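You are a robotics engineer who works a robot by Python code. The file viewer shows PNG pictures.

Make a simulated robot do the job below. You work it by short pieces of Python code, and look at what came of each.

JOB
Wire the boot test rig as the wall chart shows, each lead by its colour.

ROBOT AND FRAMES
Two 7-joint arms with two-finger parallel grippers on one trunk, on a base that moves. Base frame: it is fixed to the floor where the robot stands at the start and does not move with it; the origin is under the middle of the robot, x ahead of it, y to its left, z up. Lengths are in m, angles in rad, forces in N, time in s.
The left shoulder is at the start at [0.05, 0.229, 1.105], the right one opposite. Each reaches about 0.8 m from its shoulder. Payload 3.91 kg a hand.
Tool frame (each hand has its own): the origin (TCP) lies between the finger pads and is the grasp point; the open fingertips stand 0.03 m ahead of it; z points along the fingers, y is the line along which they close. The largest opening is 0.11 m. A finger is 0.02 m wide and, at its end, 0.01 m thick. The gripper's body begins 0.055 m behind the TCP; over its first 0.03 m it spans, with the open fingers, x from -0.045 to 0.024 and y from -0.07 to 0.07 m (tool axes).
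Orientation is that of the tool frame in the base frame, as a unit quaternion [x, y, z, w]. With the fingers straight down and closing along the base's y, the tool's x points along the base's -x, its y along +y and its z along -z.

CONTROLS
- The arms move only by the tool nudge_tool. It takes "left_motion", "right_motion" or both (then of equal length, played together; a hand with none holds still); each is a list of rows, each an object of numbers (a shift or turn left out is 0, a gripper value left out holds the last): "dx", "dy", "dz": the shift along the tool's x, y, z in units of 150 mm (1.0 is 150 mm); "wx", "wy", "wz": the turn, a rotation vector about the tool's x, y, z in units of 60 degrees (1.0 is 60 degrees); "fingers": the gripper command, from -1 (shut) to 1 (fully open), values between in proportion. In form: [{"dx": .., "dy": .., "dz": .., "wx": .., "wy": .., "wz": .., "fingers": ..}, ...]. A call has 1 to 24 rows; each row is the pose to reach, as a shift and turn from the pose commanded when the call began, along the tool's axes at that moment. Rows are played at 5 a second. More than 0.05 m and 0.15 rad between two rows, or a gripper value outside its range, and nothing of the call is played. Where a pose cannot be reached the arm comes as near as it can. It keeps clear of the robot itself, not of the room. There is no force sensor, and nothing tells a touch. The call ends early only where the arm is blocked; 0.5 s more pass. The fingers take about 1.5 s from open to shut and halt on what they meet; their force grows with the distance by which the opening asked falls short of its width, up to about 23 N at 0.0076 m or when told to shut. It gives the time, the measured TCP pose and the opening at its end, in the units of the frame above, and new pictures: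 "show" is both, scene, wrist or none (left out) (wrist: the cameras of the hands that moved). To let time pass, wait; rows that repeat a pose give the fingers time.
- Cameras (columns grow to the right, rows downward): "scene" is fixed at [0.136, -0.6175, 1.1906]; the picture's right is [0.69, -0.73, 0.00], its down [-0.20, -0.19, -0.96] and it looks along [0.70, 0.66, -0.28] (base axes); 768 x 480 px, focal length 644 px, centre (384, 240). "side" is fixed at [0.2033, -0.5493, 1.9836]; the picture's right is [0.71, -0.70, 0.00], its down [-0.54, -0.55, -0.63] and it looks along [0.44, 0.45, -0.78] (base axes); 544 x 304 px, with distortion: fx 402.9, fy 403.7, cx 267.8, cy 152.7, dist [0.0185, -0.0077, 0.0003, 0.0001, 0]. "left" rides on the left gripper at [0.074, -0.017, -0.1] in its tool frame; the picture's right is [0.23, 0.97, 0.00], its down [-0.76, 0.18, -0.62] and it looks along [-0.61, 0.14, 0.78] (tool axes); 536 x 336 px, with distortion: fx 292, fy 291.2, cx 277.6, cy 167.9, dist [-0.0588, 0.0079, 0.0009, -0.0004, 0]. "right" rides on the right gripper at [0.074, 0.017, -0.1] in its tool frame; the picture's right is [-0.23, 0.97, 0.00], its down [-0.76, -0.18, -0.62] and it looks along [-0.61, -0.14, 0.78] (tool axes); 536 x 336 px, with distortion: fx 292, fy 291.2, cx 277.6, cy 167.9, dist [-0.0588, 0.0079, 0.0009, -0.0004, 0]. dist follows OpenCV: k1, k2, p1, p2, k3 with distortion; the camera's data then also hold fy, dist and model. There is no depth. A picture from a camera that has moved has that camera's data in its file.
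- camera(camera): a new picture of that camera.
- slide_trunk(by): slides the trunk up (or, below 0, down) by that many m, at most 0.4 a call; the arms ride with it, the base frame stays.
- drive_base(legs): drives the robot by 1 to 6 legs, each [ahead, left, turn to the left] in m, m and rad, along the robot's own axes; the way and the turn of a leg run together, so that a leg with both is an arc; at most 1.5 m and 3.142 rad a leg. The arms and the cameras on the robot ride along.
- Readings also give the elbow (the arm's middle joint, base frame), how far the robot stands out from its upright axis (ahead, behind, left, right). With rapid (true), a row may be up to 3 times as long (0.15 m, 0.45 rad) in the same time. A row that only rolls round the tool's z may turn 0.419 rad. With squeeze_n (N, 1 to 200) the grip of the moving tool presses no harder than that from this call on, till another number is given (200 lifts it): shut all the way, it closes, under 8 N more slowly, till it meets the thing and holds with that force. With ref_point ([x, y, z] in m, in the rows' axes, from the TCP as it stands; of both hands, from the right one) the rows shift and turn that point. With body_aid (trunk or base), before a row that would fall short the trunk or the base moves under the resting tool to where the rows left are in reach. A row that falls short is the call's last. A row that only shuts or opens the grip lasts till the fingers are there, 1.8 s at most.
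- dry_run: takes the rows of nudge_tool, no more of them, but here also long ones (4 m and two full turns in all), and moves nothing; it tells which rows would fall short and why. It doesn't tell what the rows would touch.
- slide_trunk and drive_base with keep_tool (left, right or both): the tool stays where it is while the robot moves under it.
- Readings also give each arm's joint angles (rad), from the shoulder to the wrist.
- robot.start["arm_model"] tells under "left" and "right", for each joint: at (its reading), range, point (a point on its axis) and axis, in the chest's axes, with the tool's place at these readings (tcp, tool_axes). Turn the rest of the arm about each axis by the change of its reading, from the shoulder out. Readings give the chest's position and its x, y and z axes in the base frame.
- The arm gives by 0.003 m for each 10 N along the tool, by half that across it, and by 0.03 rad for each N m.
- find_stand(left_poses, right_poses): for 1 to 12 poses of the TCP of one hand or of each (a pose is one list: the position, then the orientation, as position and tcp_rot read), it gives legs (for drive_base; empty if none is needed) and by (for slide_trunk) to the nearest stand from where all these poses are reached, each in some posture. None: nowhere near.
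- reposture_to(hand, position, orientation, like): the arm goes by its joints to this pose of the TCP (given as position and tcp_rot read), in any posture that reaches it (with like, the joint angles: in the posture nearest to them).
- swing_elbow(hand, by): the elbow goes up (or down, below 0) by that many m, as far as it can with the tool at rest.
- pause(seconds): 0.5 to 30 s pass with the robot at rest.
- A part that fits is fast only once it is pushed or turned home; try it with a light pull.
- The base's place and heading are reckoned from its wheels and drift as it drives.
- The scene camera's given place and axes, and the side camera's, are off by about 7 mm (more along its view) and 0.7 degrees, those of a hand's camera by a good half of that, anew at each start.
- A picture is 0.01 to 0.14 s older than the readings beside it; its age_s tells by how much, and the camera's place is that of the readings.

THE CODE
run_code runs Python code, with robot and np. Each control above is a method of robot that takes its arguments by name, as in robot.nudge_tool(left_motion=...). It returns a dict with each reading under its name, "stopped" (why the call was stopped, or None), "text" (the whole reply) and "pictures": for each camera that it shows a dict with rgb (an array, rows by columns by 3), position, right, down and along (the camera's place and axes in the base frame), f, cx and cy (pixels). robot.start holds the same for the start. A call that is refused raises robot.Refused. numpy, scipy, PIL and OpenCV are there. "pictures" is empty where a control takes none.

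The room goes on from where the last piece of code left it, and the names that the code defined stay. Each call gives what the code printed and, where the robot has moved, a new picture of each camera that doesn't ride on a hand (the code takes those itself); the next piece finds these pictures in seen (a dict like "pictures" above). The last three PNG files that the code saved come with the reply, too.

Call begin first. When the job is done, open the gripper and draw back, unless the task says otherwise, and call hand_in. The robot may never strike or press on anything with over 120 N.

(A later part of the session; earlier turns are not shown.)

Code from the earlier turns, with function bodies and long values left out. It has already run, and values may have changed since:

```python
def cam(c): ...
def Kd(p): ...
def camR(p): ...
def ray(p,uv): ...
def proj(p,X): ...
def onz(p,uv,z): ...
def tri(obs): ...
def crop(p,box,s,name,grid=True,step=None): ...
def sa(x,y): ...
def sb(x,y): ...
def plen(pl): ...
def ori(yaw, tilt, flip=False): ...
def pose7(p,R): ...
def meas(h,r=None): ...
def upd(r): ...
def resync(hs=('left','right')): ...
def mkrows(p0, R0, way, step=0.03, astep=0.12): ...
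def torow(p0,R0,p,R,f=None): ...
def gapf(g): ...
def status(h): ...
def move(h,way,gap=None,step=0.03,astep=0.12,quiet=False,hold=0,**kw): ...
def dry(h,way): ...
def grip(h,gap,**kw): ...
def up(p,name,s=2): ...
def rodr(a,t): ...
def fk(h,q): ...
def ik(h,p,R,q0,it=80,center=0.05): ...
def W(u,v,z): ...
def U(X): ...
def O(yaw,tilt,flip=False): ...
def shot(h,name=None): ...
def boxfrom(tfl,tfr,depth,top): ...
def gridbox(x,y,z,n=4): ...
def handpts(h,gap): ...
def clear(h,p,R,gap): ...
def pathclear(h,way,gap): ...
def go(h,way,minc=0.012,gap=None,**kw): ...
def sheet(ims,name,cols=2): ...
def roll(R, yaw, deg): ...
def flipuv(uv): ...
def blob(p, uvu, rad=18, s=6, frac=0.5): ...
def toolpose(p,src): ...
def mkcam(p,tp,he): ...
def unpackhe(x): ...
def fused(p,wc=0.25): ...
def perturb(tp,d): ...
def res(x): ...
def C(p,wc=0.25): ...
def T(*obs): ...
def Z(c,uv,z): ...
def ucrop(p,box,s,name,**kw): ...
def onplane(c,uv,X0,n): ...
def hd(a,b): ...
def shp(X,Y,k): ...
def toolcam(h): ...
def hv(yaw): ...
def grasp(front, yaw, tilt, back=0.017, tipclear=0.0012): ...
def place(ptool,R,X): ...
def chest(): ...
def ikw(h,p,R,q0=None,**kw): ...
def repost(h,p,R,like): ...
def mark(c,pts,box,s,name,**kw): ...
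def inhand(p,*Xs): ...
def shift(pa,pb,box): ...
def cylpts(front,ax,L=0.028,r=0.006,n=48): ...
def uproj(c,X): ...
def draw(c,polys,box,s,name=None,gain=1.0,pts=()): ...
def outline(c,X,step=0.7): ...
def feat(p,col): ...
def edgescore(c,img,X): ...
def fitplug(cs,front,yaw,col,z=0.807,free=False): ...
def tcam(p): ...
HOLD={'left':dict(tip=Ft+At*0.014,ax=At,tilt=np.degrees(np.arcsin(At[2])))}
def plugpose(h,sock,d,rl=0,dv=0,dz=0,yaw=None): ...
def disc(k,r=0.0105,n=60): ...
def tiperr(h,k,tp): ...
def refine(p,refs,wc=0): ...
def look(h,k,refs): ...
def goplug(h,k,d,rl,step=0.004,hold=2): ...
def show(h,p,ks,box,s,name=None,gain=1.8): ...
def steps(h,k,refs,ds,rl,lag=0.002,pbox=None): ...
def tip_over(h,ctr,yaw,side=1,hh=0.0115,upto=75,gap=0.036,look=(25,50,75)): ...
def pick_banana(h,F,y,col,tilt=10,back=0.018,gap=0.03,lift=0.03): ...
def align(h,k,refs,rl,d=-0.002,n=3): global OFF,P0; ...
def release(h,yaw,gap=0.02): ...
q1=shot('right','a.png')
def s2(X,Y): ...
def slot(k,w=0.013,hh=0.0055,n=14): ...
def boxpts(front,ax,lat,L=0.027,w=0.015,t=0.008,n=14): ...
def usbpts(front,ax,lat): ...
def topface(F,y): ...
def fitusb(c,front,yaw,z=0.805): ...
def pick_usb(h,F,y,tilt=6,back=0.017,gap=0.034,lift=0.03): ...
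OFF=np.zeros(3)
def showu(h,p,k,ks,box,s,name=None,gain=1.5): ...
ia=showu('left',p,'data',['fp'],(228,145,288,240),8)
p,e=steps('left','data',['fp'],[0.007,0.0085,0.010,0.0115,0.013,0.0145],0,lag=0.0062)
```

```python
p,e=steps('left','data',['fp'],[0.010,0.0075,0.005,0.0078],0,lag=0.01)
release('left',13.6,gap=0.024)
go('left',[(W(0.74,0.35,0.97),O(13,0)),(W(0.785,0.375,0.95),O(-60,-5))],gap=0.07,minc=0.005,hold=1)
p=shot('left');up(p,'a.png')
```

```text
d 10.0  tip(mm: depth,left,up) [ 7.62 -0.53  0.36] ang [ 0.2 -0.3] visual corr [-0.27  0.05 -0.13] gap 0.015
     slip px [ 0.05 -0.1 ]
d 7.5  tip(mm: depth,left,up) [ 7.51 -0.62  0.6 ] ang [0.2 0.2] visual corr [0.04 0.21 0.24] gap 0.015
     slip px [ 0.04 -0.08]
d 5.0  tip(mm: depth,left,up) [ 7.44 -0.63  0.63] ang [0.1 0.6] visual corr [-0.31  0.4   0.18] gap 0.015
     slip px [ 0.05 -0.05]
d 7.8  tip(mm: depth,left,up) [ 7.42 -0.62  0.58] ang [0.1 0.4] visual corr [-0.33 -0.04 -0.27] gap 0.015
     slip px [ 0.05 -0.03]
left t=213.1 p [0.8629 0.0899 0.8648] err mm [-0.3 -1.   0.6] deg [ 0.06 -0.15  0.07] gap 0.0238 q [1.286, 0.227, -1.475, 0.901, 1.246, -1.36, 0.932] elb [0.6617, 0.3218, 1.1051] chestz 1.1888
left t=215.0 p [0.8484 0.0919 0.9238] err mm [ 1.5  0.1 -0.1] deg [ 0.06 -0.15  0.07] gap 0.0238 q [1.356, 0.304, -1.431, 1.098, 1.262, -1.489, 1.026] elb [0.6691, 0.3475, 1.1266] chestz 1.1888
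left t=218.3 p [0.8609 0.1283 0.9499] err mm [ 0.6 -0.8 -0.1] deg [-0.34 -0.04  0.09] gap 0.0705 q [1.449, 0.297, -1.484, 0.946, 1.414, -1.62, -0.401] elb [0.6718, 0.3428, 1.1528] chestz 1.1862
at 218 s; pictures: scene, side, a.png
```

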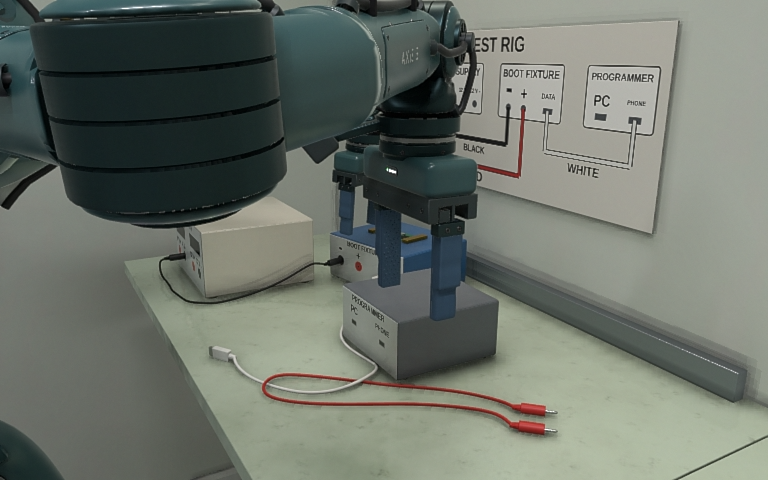

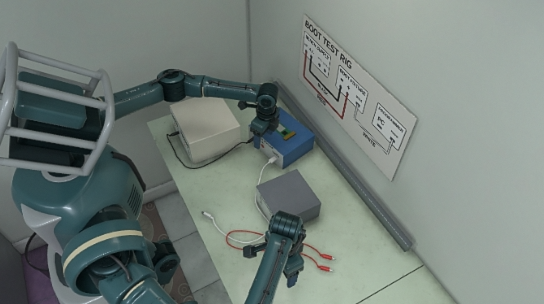

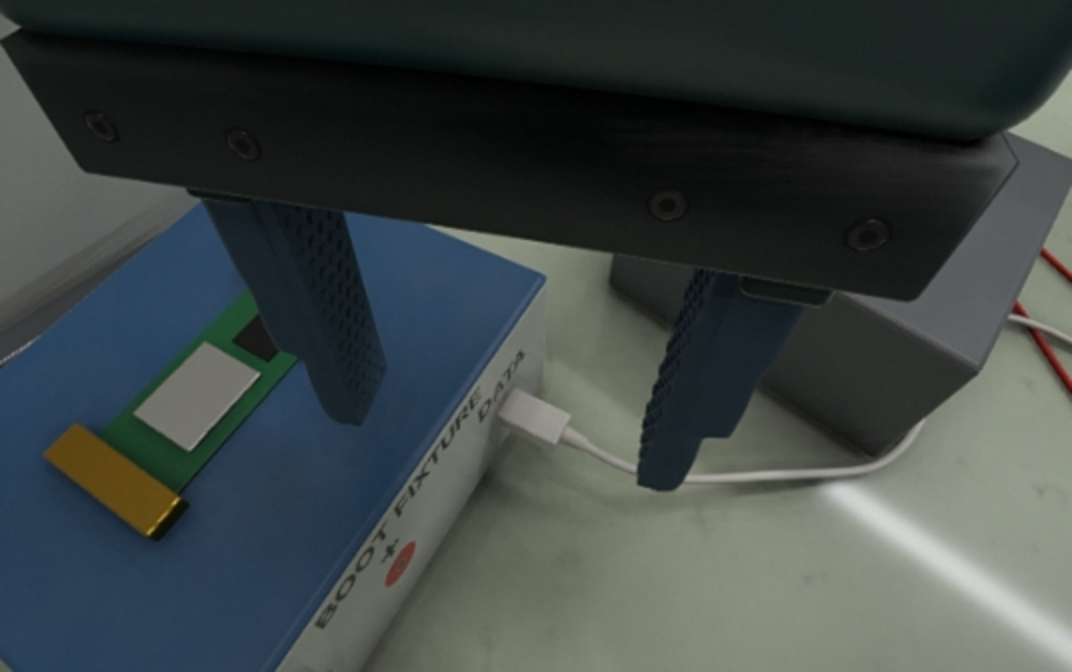

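```python
go('left',[(W(0.72,0.42,1.03),O(-20,0)),(W(0.54,0.66,1.05),O(0,0))])
c=C(q1);f=Z(c,(244.5,198),0.807);r=Z(c,(249,226),0.807)
F,y,sc=fitplug([c],f,hd(f,r),'red');print(U(F),y,sc)
resync(['right'])
go('right',[(W(0.74,-0.07,0.95),O(y,3))],gap=0.03)
pa,pb,pc=pick_banana('right',F,y,'red',tilt=4,back=0.015)
```

```text
left t=222.2 p [0.708  0.4736 1.0519] err mm [-1.4  0.3  1.9] deg [-0.23  0.03 -0.14] gap 0.0705 q [1.363, 1.576, -1.189, 1.993, 1.646, -1.73, 0.422] elb [0.4713, 0.6535, 1.1916] chestz 1.1887
[ 0.7719 -0.0985  0.807 ] -43.67476510314024 39.9936637878418
right t=224.0 p [ 0.6893 -0.2812  0.9497] err mm [ 2.1  2.1 -0.3] deg [-0.08  0.26 -0.16] gap 0.0297 q [1.4, 0.78, -1.463, 1.367, 1.403, -1.527, 1.351] elb [0.3917, -0.3373, 1.1522] chestz 1.1904
right t=225.6 p [ 0.7026 -0.3048  0.8486] err mm [1.4 0.4 1. ] deg [ 0.13  0.06 -0.31] gap 0.0297 q [1.255, 0.691, -1.52, 1.134, 1.346, -1.309, 1.239] elb [0.4083, -0.3215, 1.1143] chestz 1.1903
refit [ 0.7719 -0.0985  0.807 ] -44.035671272575954 24.238712310791016
  down 0 [ 0.2  -1.13] corner height mm 2.5
  down 1 [-0.   -1.42] corner height mm 1.0
  down 2 [-0.05 -1.24] corner height mm -0.1
  down 3 [ 0.16 -0.04] corner height mm -0.1
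in hand [-0.0147  0.0006  0.0246] [-0.9974  0.0209  0.0687] 20.54058074951172
right t=229.8 p [ 0.7002 -0.3056  0.8307] err mm [ 0.7 -0.1  2.4] deg [ 0.08 -0.04 -0.2 ] gap 0.0114 q [1.222, 0.679, -1.52, 1.108, 1.332, -1.276, 1.237] elb [0.4055, -0.316, 1.1041] chestz 1.1903
right t=231.5 p [ 0.701  -0.306   0.8603] err mm [ 1.5 -0.5  2. ] deg [ 0.02 -0.14 -0.3 ] gap 0.0114 q [1.262, 0.712, -1.499, 1.168, 1.337, -1.337, 1.257] elb [0.4035, -0.3278, 1.117] chestz 1.1903
at 232 s; pictures: scene, side, a.png
```

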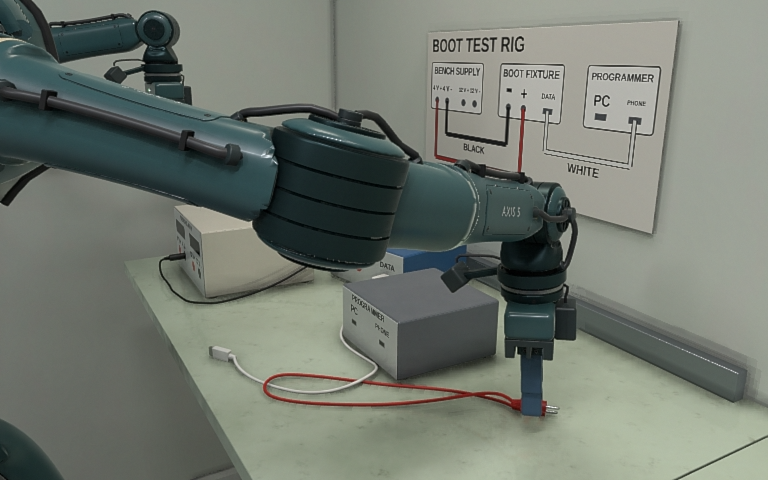

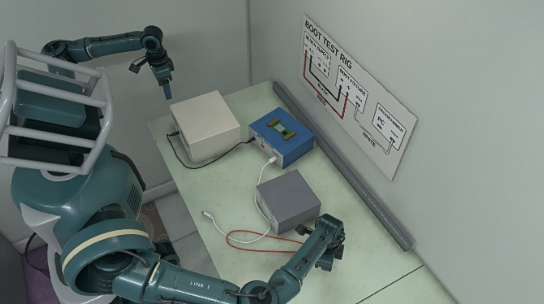

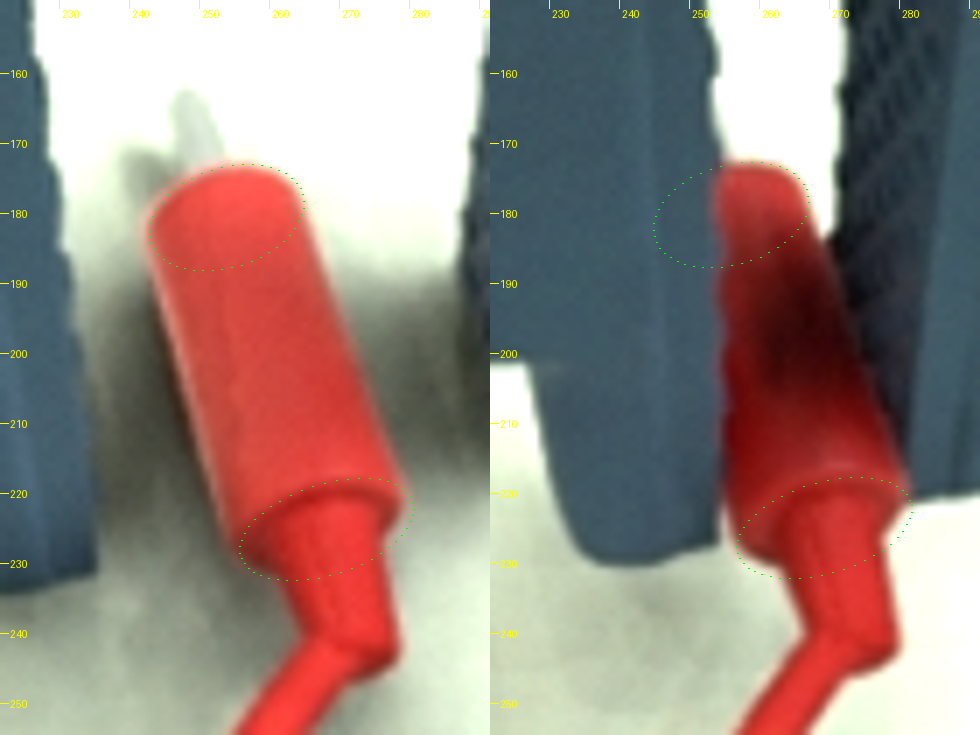

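```python
go('right',[(W(0.70,-0.06,0.98),O(-35,4)),(W(0.60,0.04,1.08),O(-10,4)),(W(0.58,0.22,1.10),O(25,4))],step=0.018,astep=0.1,hold=1)
S1=cam('scene');crop(S1,(150,230,570,450),3,'a.png')
go('right',[(W(0.60,0.38,1.08),O(50,4))],step=0.018,astep=0.1,hold=1)
S1=cam('scene');crop(S1,(150,230,570,450),3,'b.png')
```

```text
right t=238.3 p [0.6205 0.0414 1.1013] err mm [1.5 0.6 1.3] deg [-0.25 -0.27 -0.21] gap 0.0114 q [1.672, 0.295, -1.351, 1.817, 1.66, -1.758, 1.105] elb [0.4969, -0.2299, 1.2244] chestz 1.1882
right t=240.7 p [0.6881 0.1914 1.0814] err mm [3.2 3.4 1.4] deg [-0.04  0.17 -0.12] gap 0.0114 q [1.676, -0.222, -1.421, 1.216, 1.587, -1.67, 0.574] elb [0.5398, -0.076, 1.2224] chestz 1.1882
at 241 s; pictures: scene, side, a.png, b.png
```

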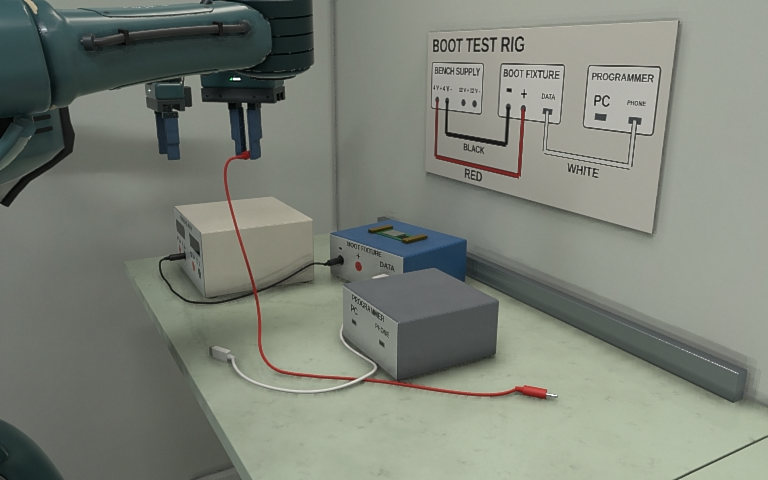

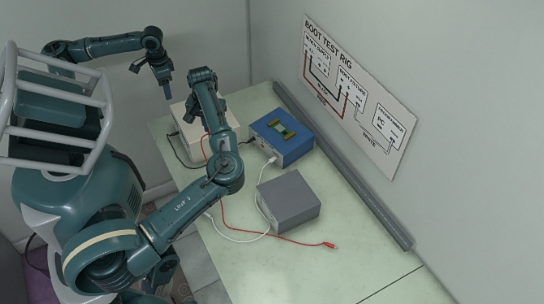

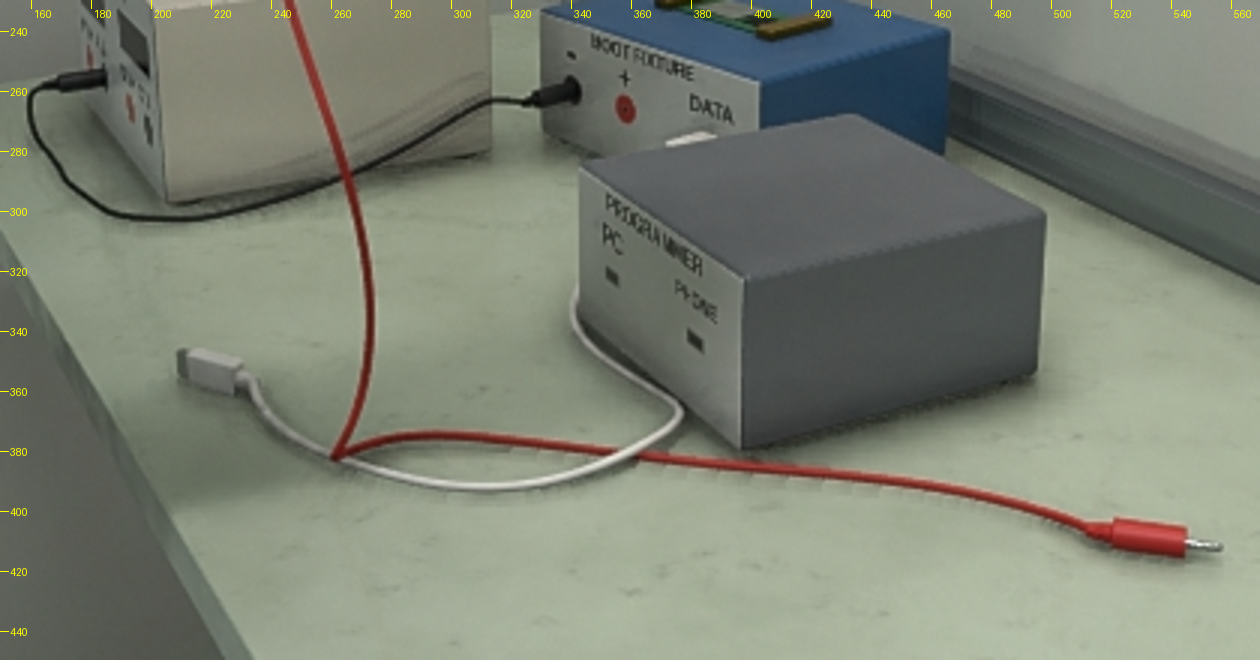

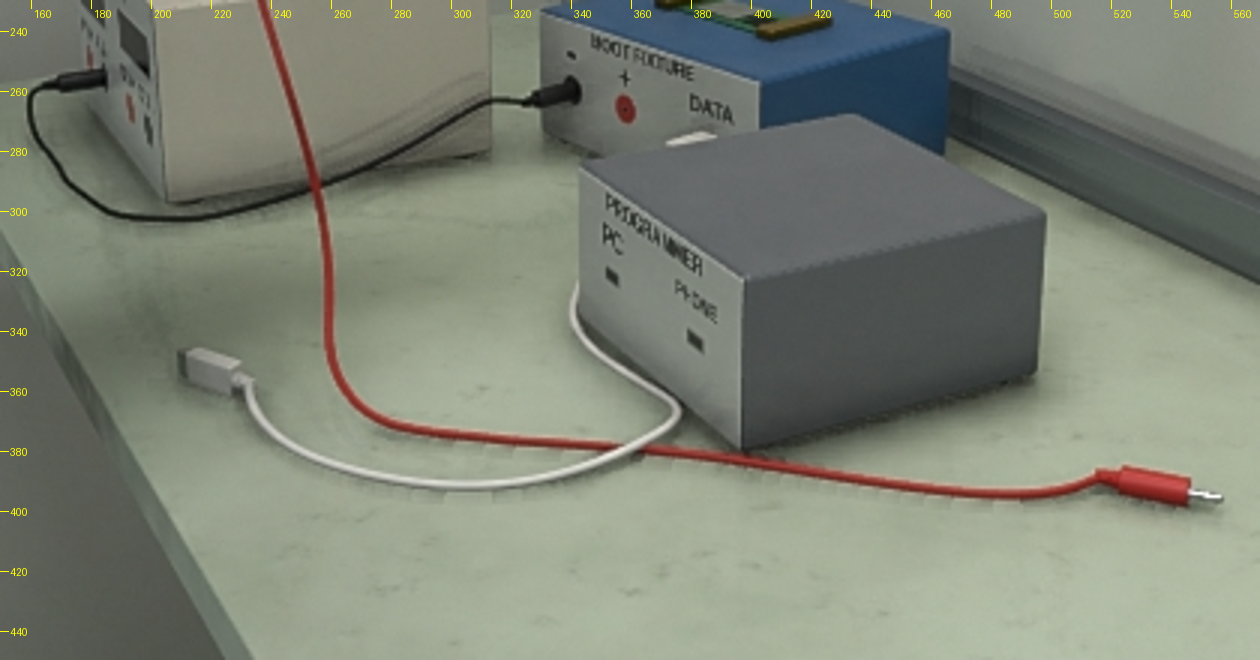

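```python
tp=W(0.60,0.385,0.8318);tR=O(55,4)
go('right',[(tp+[0,0,0.02],tR)],step=0.02,minc=0.005)
move('right',[(tp,tR)],step=0.005,hold=1)
grip('right',0.03)
move('right',[(tp+[0,0,0.05],tR)],step=0.012,hold=1)
q1=shot('right','a.png')
go('right',[(W(0.58,0.30,1.0),O(45,0)),(W(0.60,-0.14,1.10),O(0,0))])
```

```text
right t=243.6 p [0.6899 0.1928 0.8514] err mm [ 3.6  0.  -0.4] deg [-0.17  0.07 -0.41] gap 0.0114 q [1.283, -0.251, -1.726, 1.101, 1.323, -1.316, 0.452] elb [0.5265, -0.0652, 1.1028] chestz 1.1899
right t=244.8 p [0.6889 0.1935 0.8296] err mm [ 2.6  0.7 -2.2] deg [-0.17  0.07 -0.41] gap 0.0114 q [1.243, -0.262, -1.745, 1.059, 1.3, -1.286, 0.431] elb [0.5258, -0.0642, 1.0907] chestz 1.1899
right t=245.6 p [0.6889 0.1937 0.8296] err mm [ 2.6  0.9 -2.2] deg [-0.17  0.07 -0.41] gap 0.0301 q [1.243, -0.262, -1.745, 1.059, 1.3, -1.286, 0.431] elb [0.5258, -0.0642, 1.0907] chestz 1.1899
right t=247.1 p [0.6889 0.1936 0.8816] err mm [ 2.6  0.8 -0.2] deg [-0.28  0.03 -0.56] gap 0.0301 q [1.337, -0.234, -1.693, 1.157, 1.356, -1.361, 0.473] elb [0.533, -0.0731, 1.1209] chestz 1.1898
right t=252.2 p [ 0.5348 -0.3078  1.1004] err mm [1.9 1.5 0.4] deg [-0.44  0.18 -0.25] gap 0.0301 q [1.71, 1.248, -1.403, 1.861, 1.696, -1.847, 0.641] elb [0.2585, -0.383, 1.2069] chestz 1.1891
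at 252 s; pictures: scene, side, a.png
```

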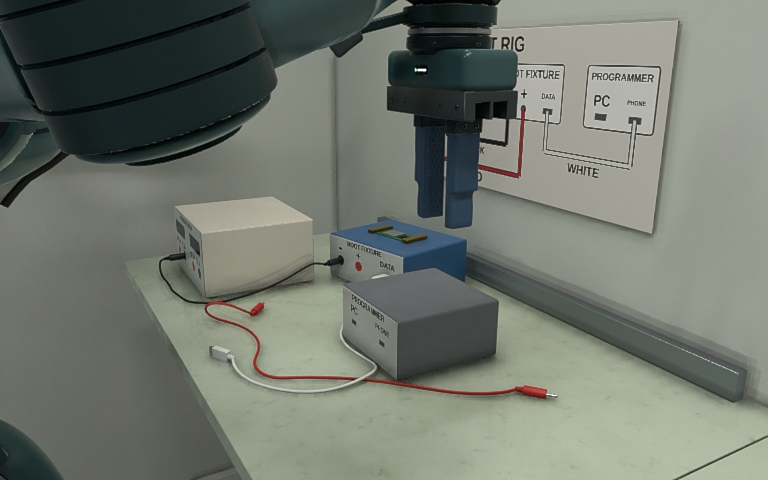

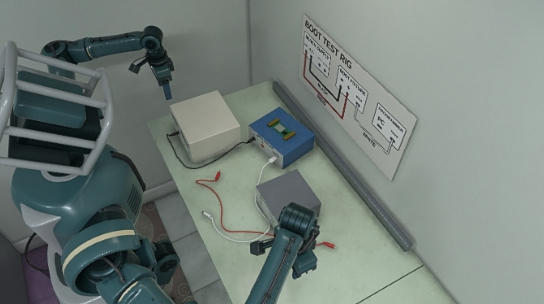

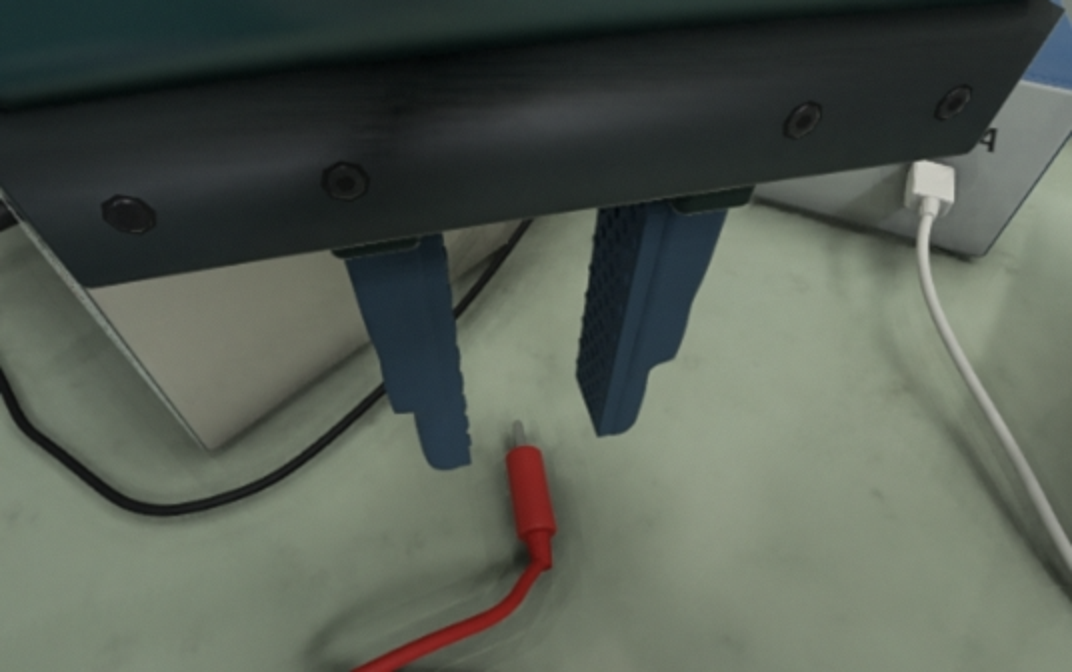

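```python
c=C(q1,0);f=Z(c,(261.5,226),0.807);r=Z(c,(268,266),0.807)
F,y,sc=fitplug([c],f,hd(f,r),'red');print(U(F),y,sc)
resync(['left'])
go('left',[(W(0.58,0.46,1.03),O(30,5)),(W(0.595,0.385,0.94),O(y,10))],gap=0.03)
pa,pb,pc=pick_banana('left',F,y,'red',tilt=10,back=0.018)
```

```text
[0.6155 0.3986 0.807 ] 49.60359591943388 24.469526290893555
left t=254.8 p [0.6832 0.1933 0.9393] err mm [ 1.6 -0.9 -0.7] deg [ 0.06 -0.51  0.39] gap 0.0302 q [1.292, 0.724, -1.471, 2.051, 1.194, -1.693, 2.175] elb [0.6456, 0.4751, 1.1234] chestz 1.1885
left t=256.3 p [0.6855 0.1887 0.8473] err mm [-0.6 -0.3 -1. ] deg [ 0.07 -0.51  0.28] gap 0.0302 q [1.143, 0.681, -1.58, 1.918, 1.004, -1.524, 2.154] elb [0.6382, 0.4683, 1.0825] chestz 1.1905
refit [0.614  0.3967 0.807 ] 49.760608447815144 23.791227340698242
  down 0 [ 0.01 -1.62] corner height mm 2.7
  down 1 [ 0.07 -1.33] corner height mm 1.4
  down 2 [-1.57 -1.29] corner height mm -0.1
  down 3 [-0.06  0.09] corner height mm -0.2
in hand [-0.0167  0.0021  0.0275] [-0.9836 -0.0077  0.1801] 18.428783416748047
left t=260.5 p [0.6866 0.1885 0.8313] err mm [ 2.2  0.2 -0.1] deg [ 0.15 -0.37  0.14] gap 0.0111 q [1.131, 0.665, -1.609, 1.883, 0.988, -1.487, 2.154] elb [0.636, 0.4631, 1.0778] chestz 1.1901
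left t=262.2 p [0.6879 0.1896 0.8605] err mm [ 3.5  1.3 -0.9] deg [ 0.07 -0.51  0.12] gap 0.0111 q [1.171, 0.688, -1.569, 1.937, 1.037, -1.545, 2.155] elb [0.6408, 0.4672, 1.094] chestz 1.1901
at 262 s; pictures: scene, side, a.png
```

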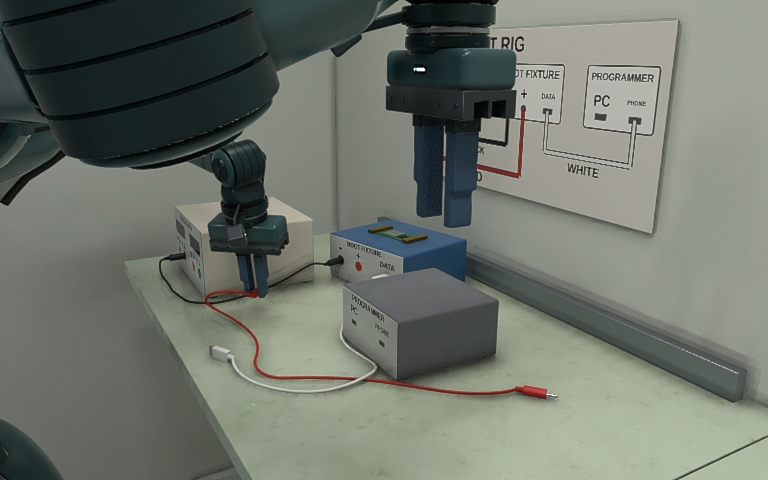

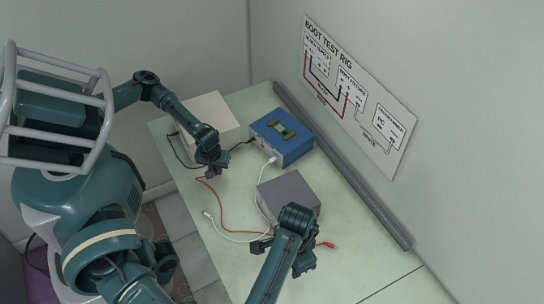

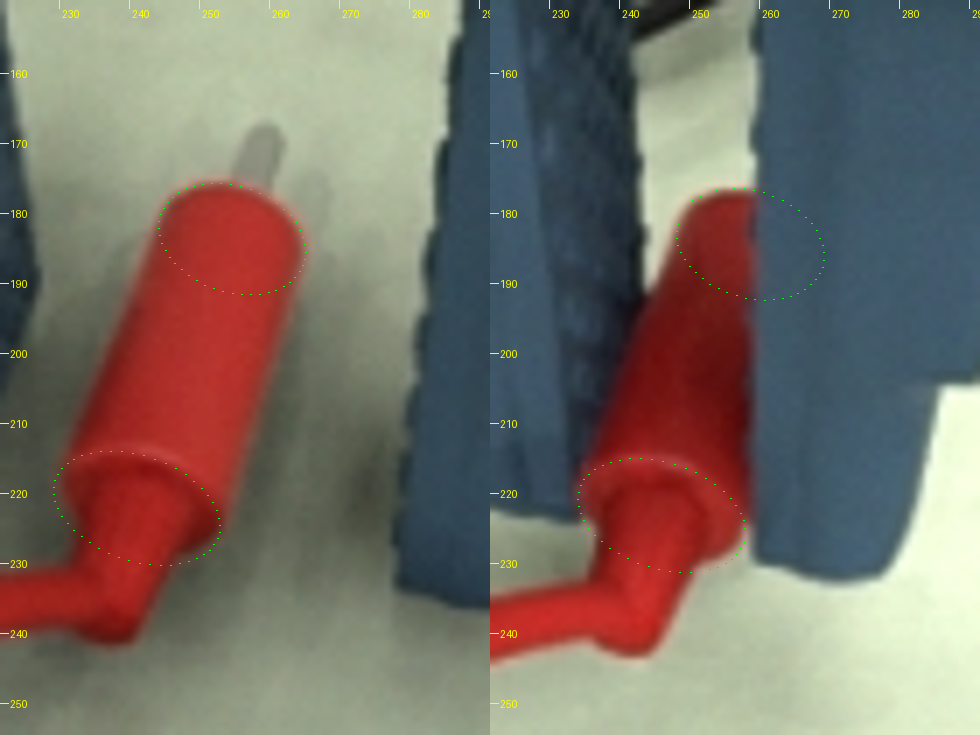

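```python
PBOX=(236,205,256,236);pcR=pc
def sc_(name,box=(120,200,570,450),s=2.8):
    S=cam('scene');crop(S,box,s,name);return S
go('left',[(W(0.56,0.40,0.96),O(40,10)),(W(0.51,0.52,1.0),O(25,5)),(W(0.50,0.62,1.02),O(20,5))],step=0.015,astep=0.1,hold=1)
sc_('a.png')
go('left',[(W(0.50,0.68,1.04),O(20,5))],step=0.01,hold=1)
sc_('b.png');print(shift(pcR,shot('left'),PBOX))
```

```text
left t=268.3 p [0.6618 0.446  1.0196] err mm [ 2.4 -0.7 -0.4] deg [-0.02 -0.39  0.33] gap 0.0111 q [1.361, 1.696, -1.29, 2.279, 1.562, -1.555, 0.941] elb [0.4384, 0.6628, 1.1978] chestz 1.1862
left t=270.1 p [0.6775 0.5033 1.0389] err mm [ 0.5 -0.8 -1.1] deg [ 0.09 -0.39  0.33] gap 0.0111 q [1.365, 1.782, -1.25, 2.135, 1.609, -1.58, 0.716] elb [0.4082, 0.6699, 1.2019] chestz 1.1862
[ 0.66 -0.01]
at 270 s; pictures: scene, side, a.png, b.png
```

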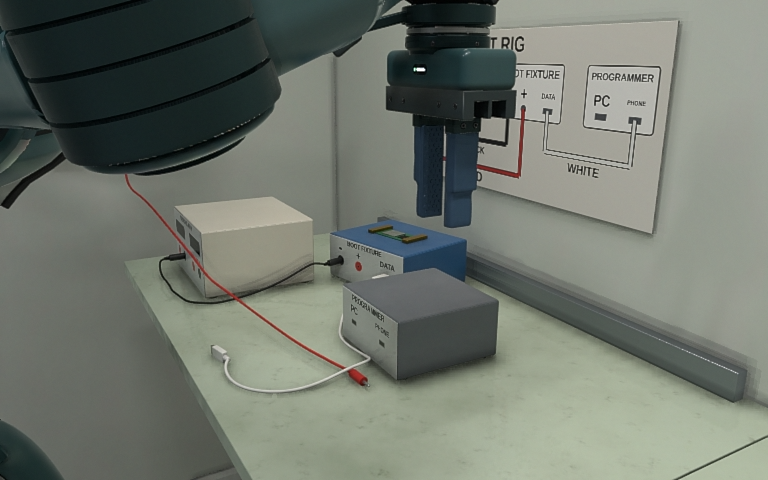

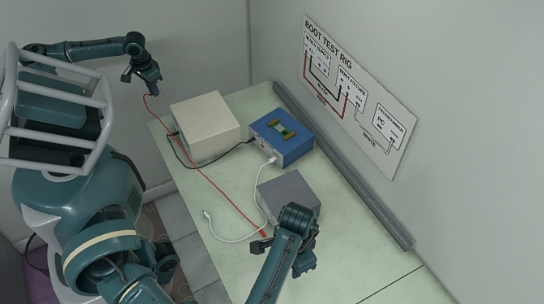

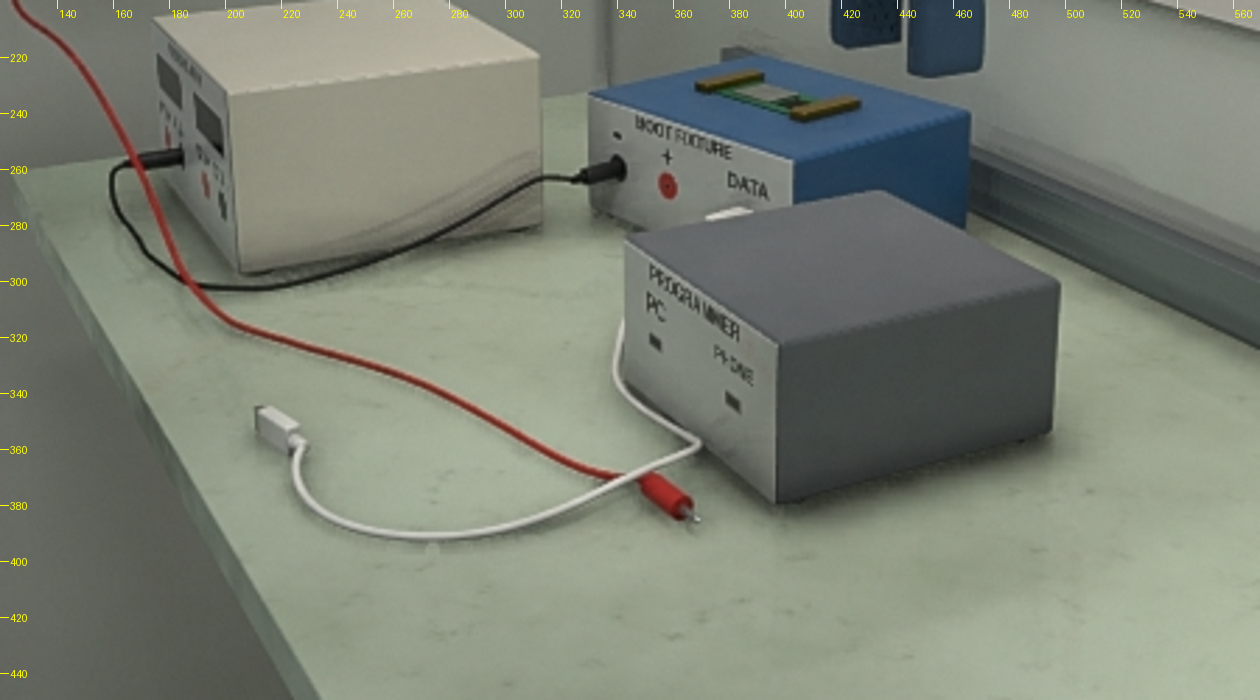

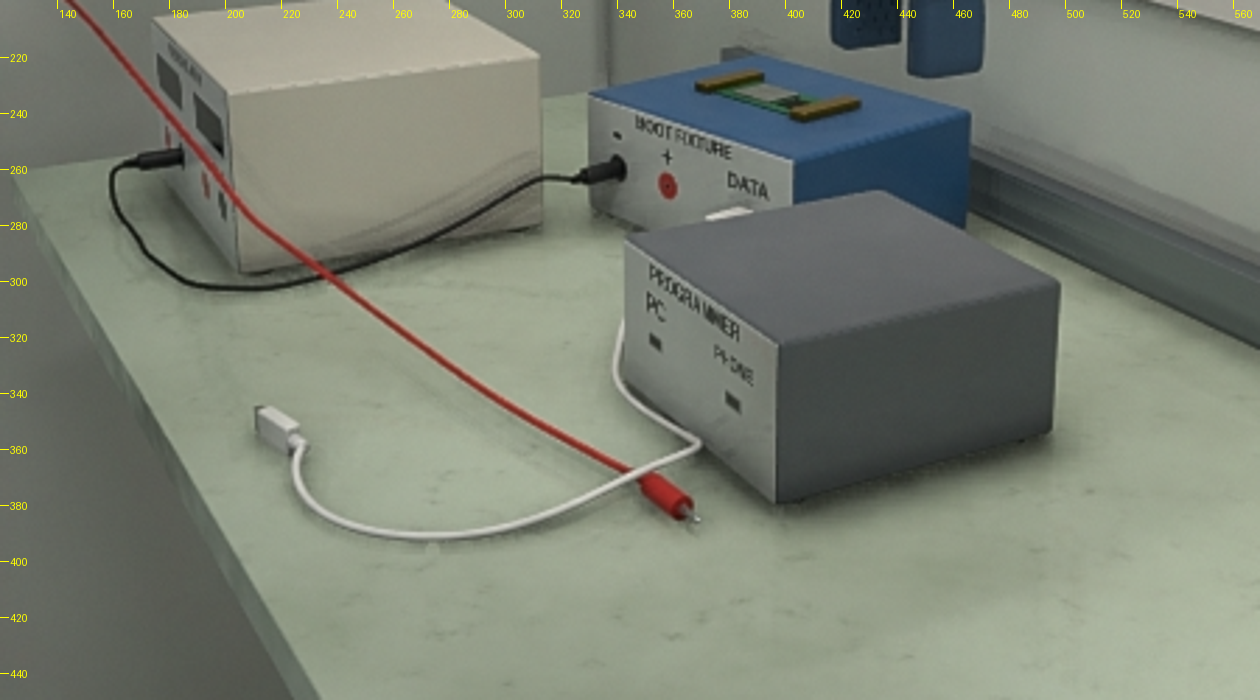

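```python
go('left',[(W(0.50,0.71,1.04),O(20,5))],step=0.005,hold=1)
sc_('a.png',(190,290,430,420),5)
go('left',[(W(0.50,0.74,1.04),O(20,5))],step=0.005,hold=1)
sc_('b.png',(190,290,430,420),5);print(shift(pcR,shot('left'),PBOX))
```

```text
left t=271.9 p [0.6858 0.5327 1.0391] err mm [ 0.1 -0.1 -0.9] deg [ 0.09 -0.39  0.45] gap 0.0111 q [1.422, 1.806, -1.311, 2.053, 1.602, -1.581, 0.607] elb [0.4048, 0.6705, 1.2003] chestz 1.1874
left t=274.1 p [0.6958 0.5612 1.0385] err mm [ 1.3 -0.3 -1.5] deg [ 0.1  -0.5   0.33] gap 0.0111 q [1.41, 1.822, -1.307, 1.962, 1.602, -1.573, 0.501] elb [0.3976, 0.6717, 1.2009] chestz 1.1874
[0.5  0.18]
at 274 s; pictures: scene, side, a.png, b.png
```

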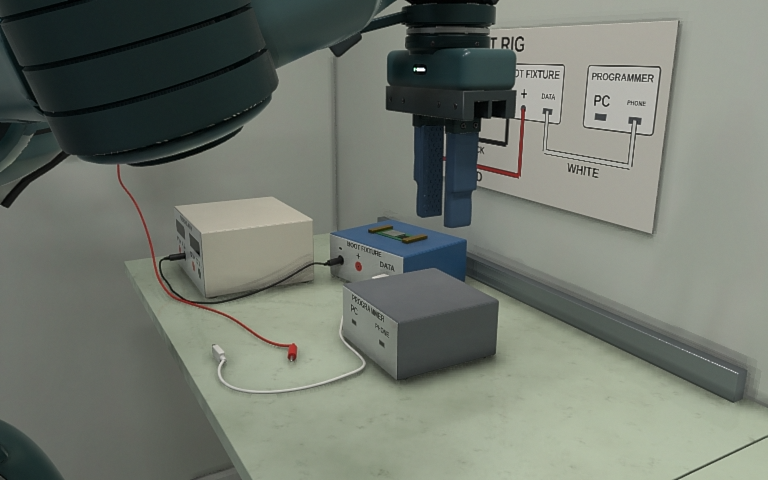

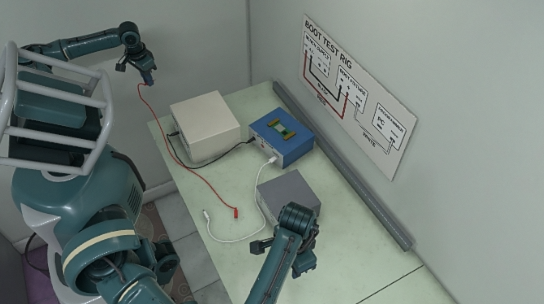

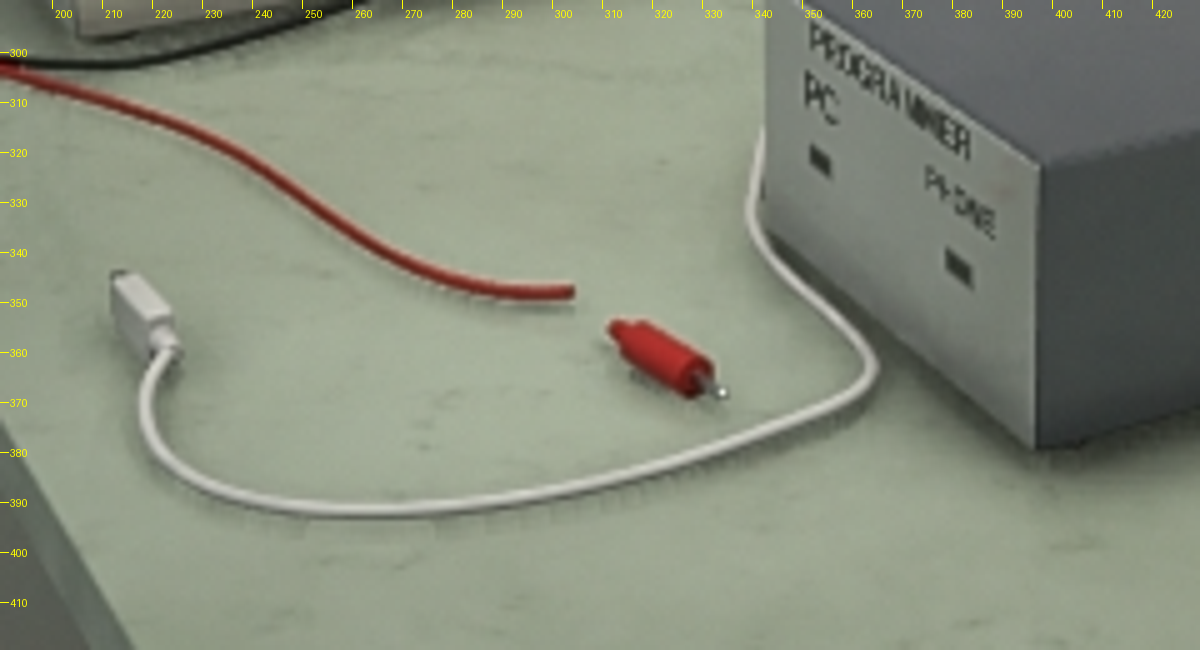

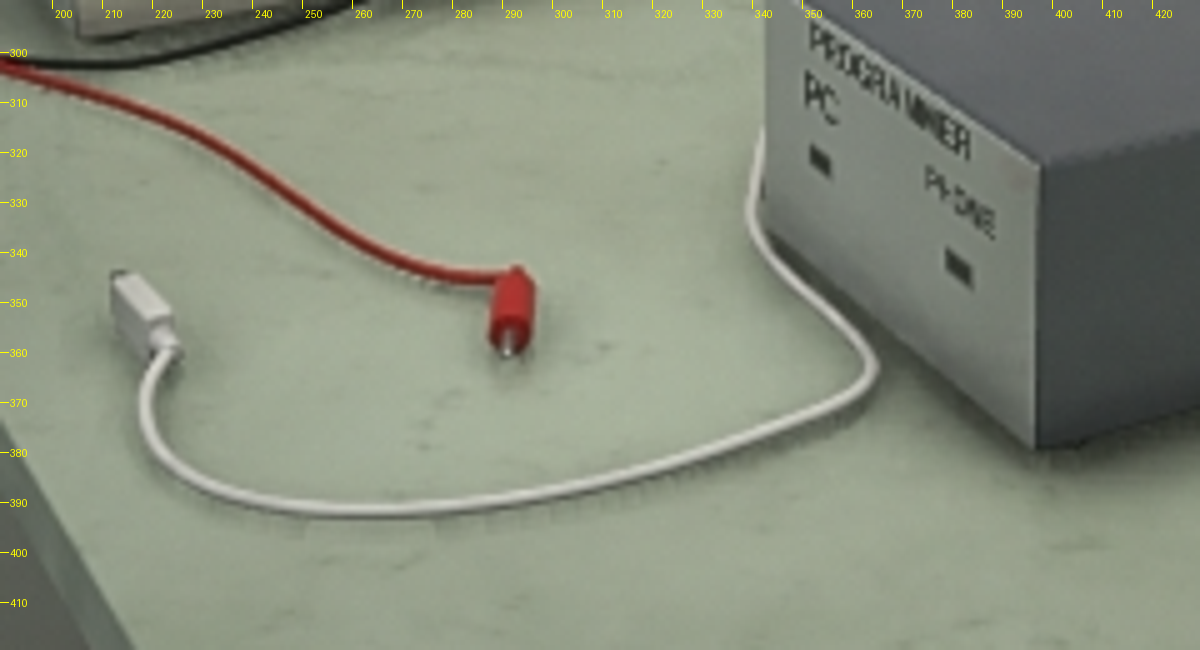

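```python
go('left',[(W(0.51,0.62,1.04),O(15,5)),(W(0.54,0.46,1.0),O(15,8)),(W(0.56,0.41,0.92),O(15,10))],step=0.015,astep=0.1,hold=1)
resync(['right'])
go('right',[(W(0.58,0.08,1.0),O(20,0)),(W(0.58,0.16,0.94),O(70,-5))],gap=0.08,hold=1)
q1=shot('right','a.png');sc_('b.png')
```

```text
left t=280.6 p [0.6584 0.2285 0.9181] err mm [ 3.   0.1 -1.9] deg [ 0.13 -0.44  0.4 ] gap 0.0111 q [1.23, 0.915, -1.51, 2.232, 1.096, -1.539, 1.592] elb [0.6162, 0.5283, 1.1241] chestz 1.1897
right t=284.4 p [ 0.602  -0.015   0.9399] err mm [ 0.6  1.6 -0.1] deg [ 0.21 -0.02  0.28] gap 0.0798 q [1.435, 0.442, -1.607, 1.881, 1.443, -1.6, 0.22] elb [0.4713, -0.2681, 1.1451] chestz 1.1893
at 284 s; pictures: scene, side, a.png, b.png
```

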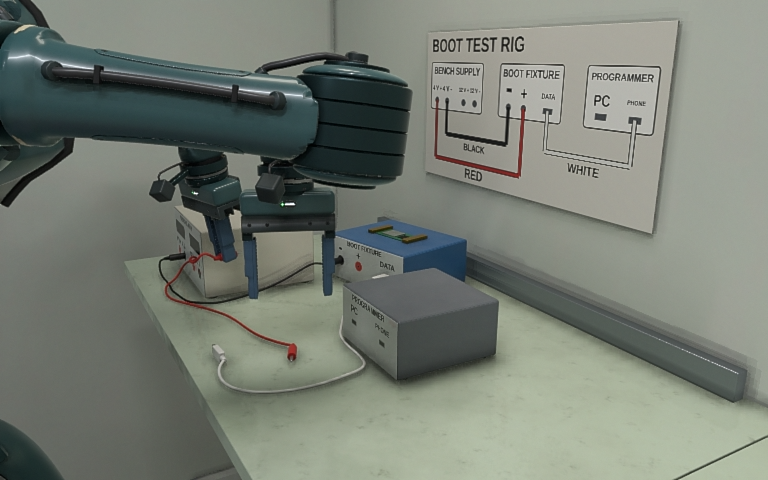

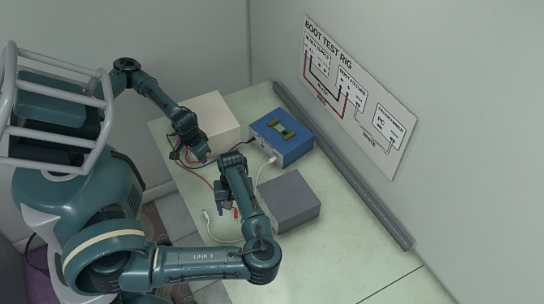

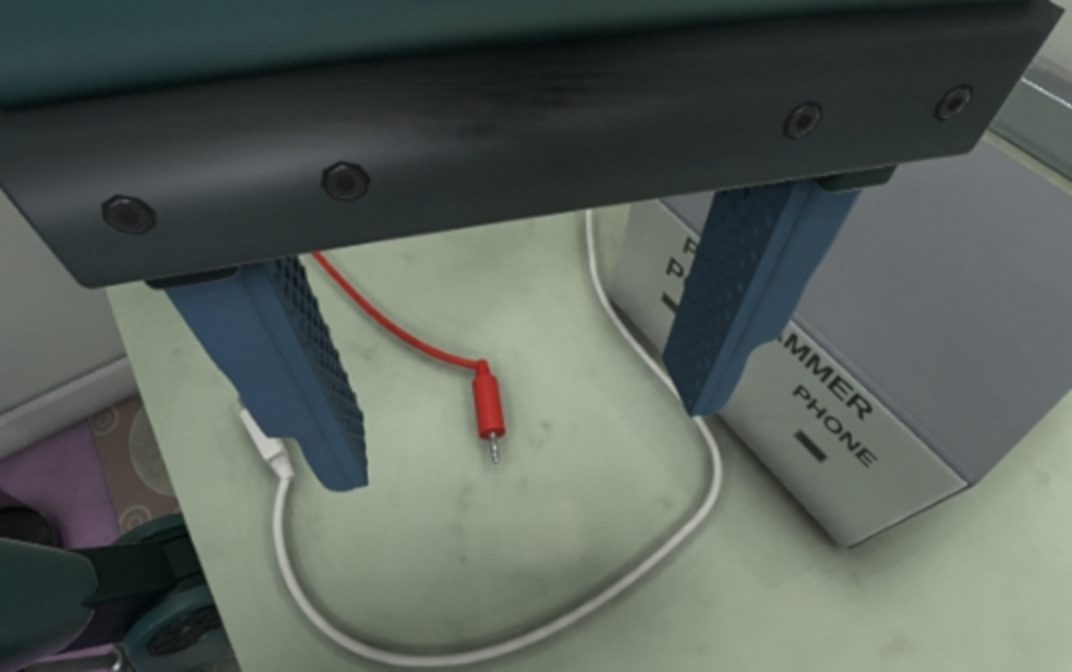

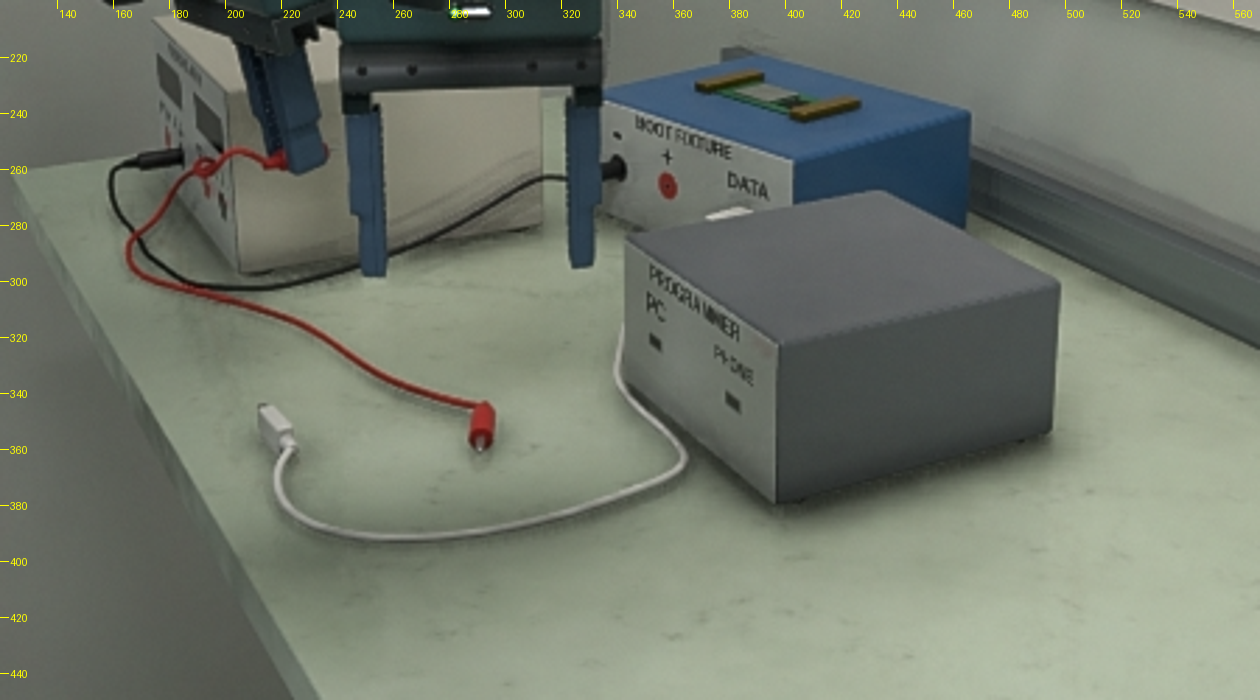

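```python
go('right',[(W(0.58,0.05,1.02),O(30,0)),(W(0.60,-0.14,1.10),O(0,0))])
H=HOLD['left'];Ft=H['tip']-0.014*H['ax'];At=np.array([-np.cos(np.radians(10.1)),0,np.sin(np.radians(10.1))]);HOLD['left']=dict(tip=Ft+0.014*At,ax=At,tilt=10.1)
OFF=np.zeros(3)
way=[(W(0.505,0.45,0.95),O(5,5)),(W(0.495,0.56,0.95),O(0,10)),plugpose('left','s4p',-0.016,0,0,0.06),plugpose('left','s4p',-0.010,0,0,0.012),plugpose('left','s4p',-0.008,0)]
print(pathclear('left',way,0.012))
go('left',way,step=0.015,astep=0.1,hold=2,minc=0.006)
p,e=look('left','s4p',[]);print(shift(pcR,p,PBOX))
show('left',p,['s4p','s4m','s12p'],(200,110,520,290),4,'a.png');
show('left',p,['s4p','s4m','s12p'],(225,140,290,245),9,'b.png');
```

```text
right t=287.5 p [ 0.5324 -0.3097  1.1004] err mm [-0.5 -0.4  0.4] deg [ 0.4  -0.41 -0.25] gap 0.0798 q [1.637, 1.267, -1.332, 1.871, 1.686, -1.843, 0.625] elb [0.2525, -0.3843, 1.2056] chestz 1.1939
{'fing': (0.0264, 'sup'), 'body': (0.0113, 'sup'), 'cam': (0.1186, 'sup')}
left t=293.6 p [0.678  0.4926 0.8626] err mm [ 1.9 -0.4 -1.8] deg [ 0.04 -0.46  0.24] gap 0.0111 q [1.016, 1.696, -1.569, 2.08, 1.239, -0.901, 0.501] elb [0.4386, 0.6653, 1.2004] chestz 1.1893
  tip(mm: depth,left,up) [-6.23  0.42 -1.38] ang [0.2 0.4] visual corr [0. 0. 0.] gap 0.0111
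[0.28 0.28]
at 294 s; pictures: scene, side, a.png, b.png
```

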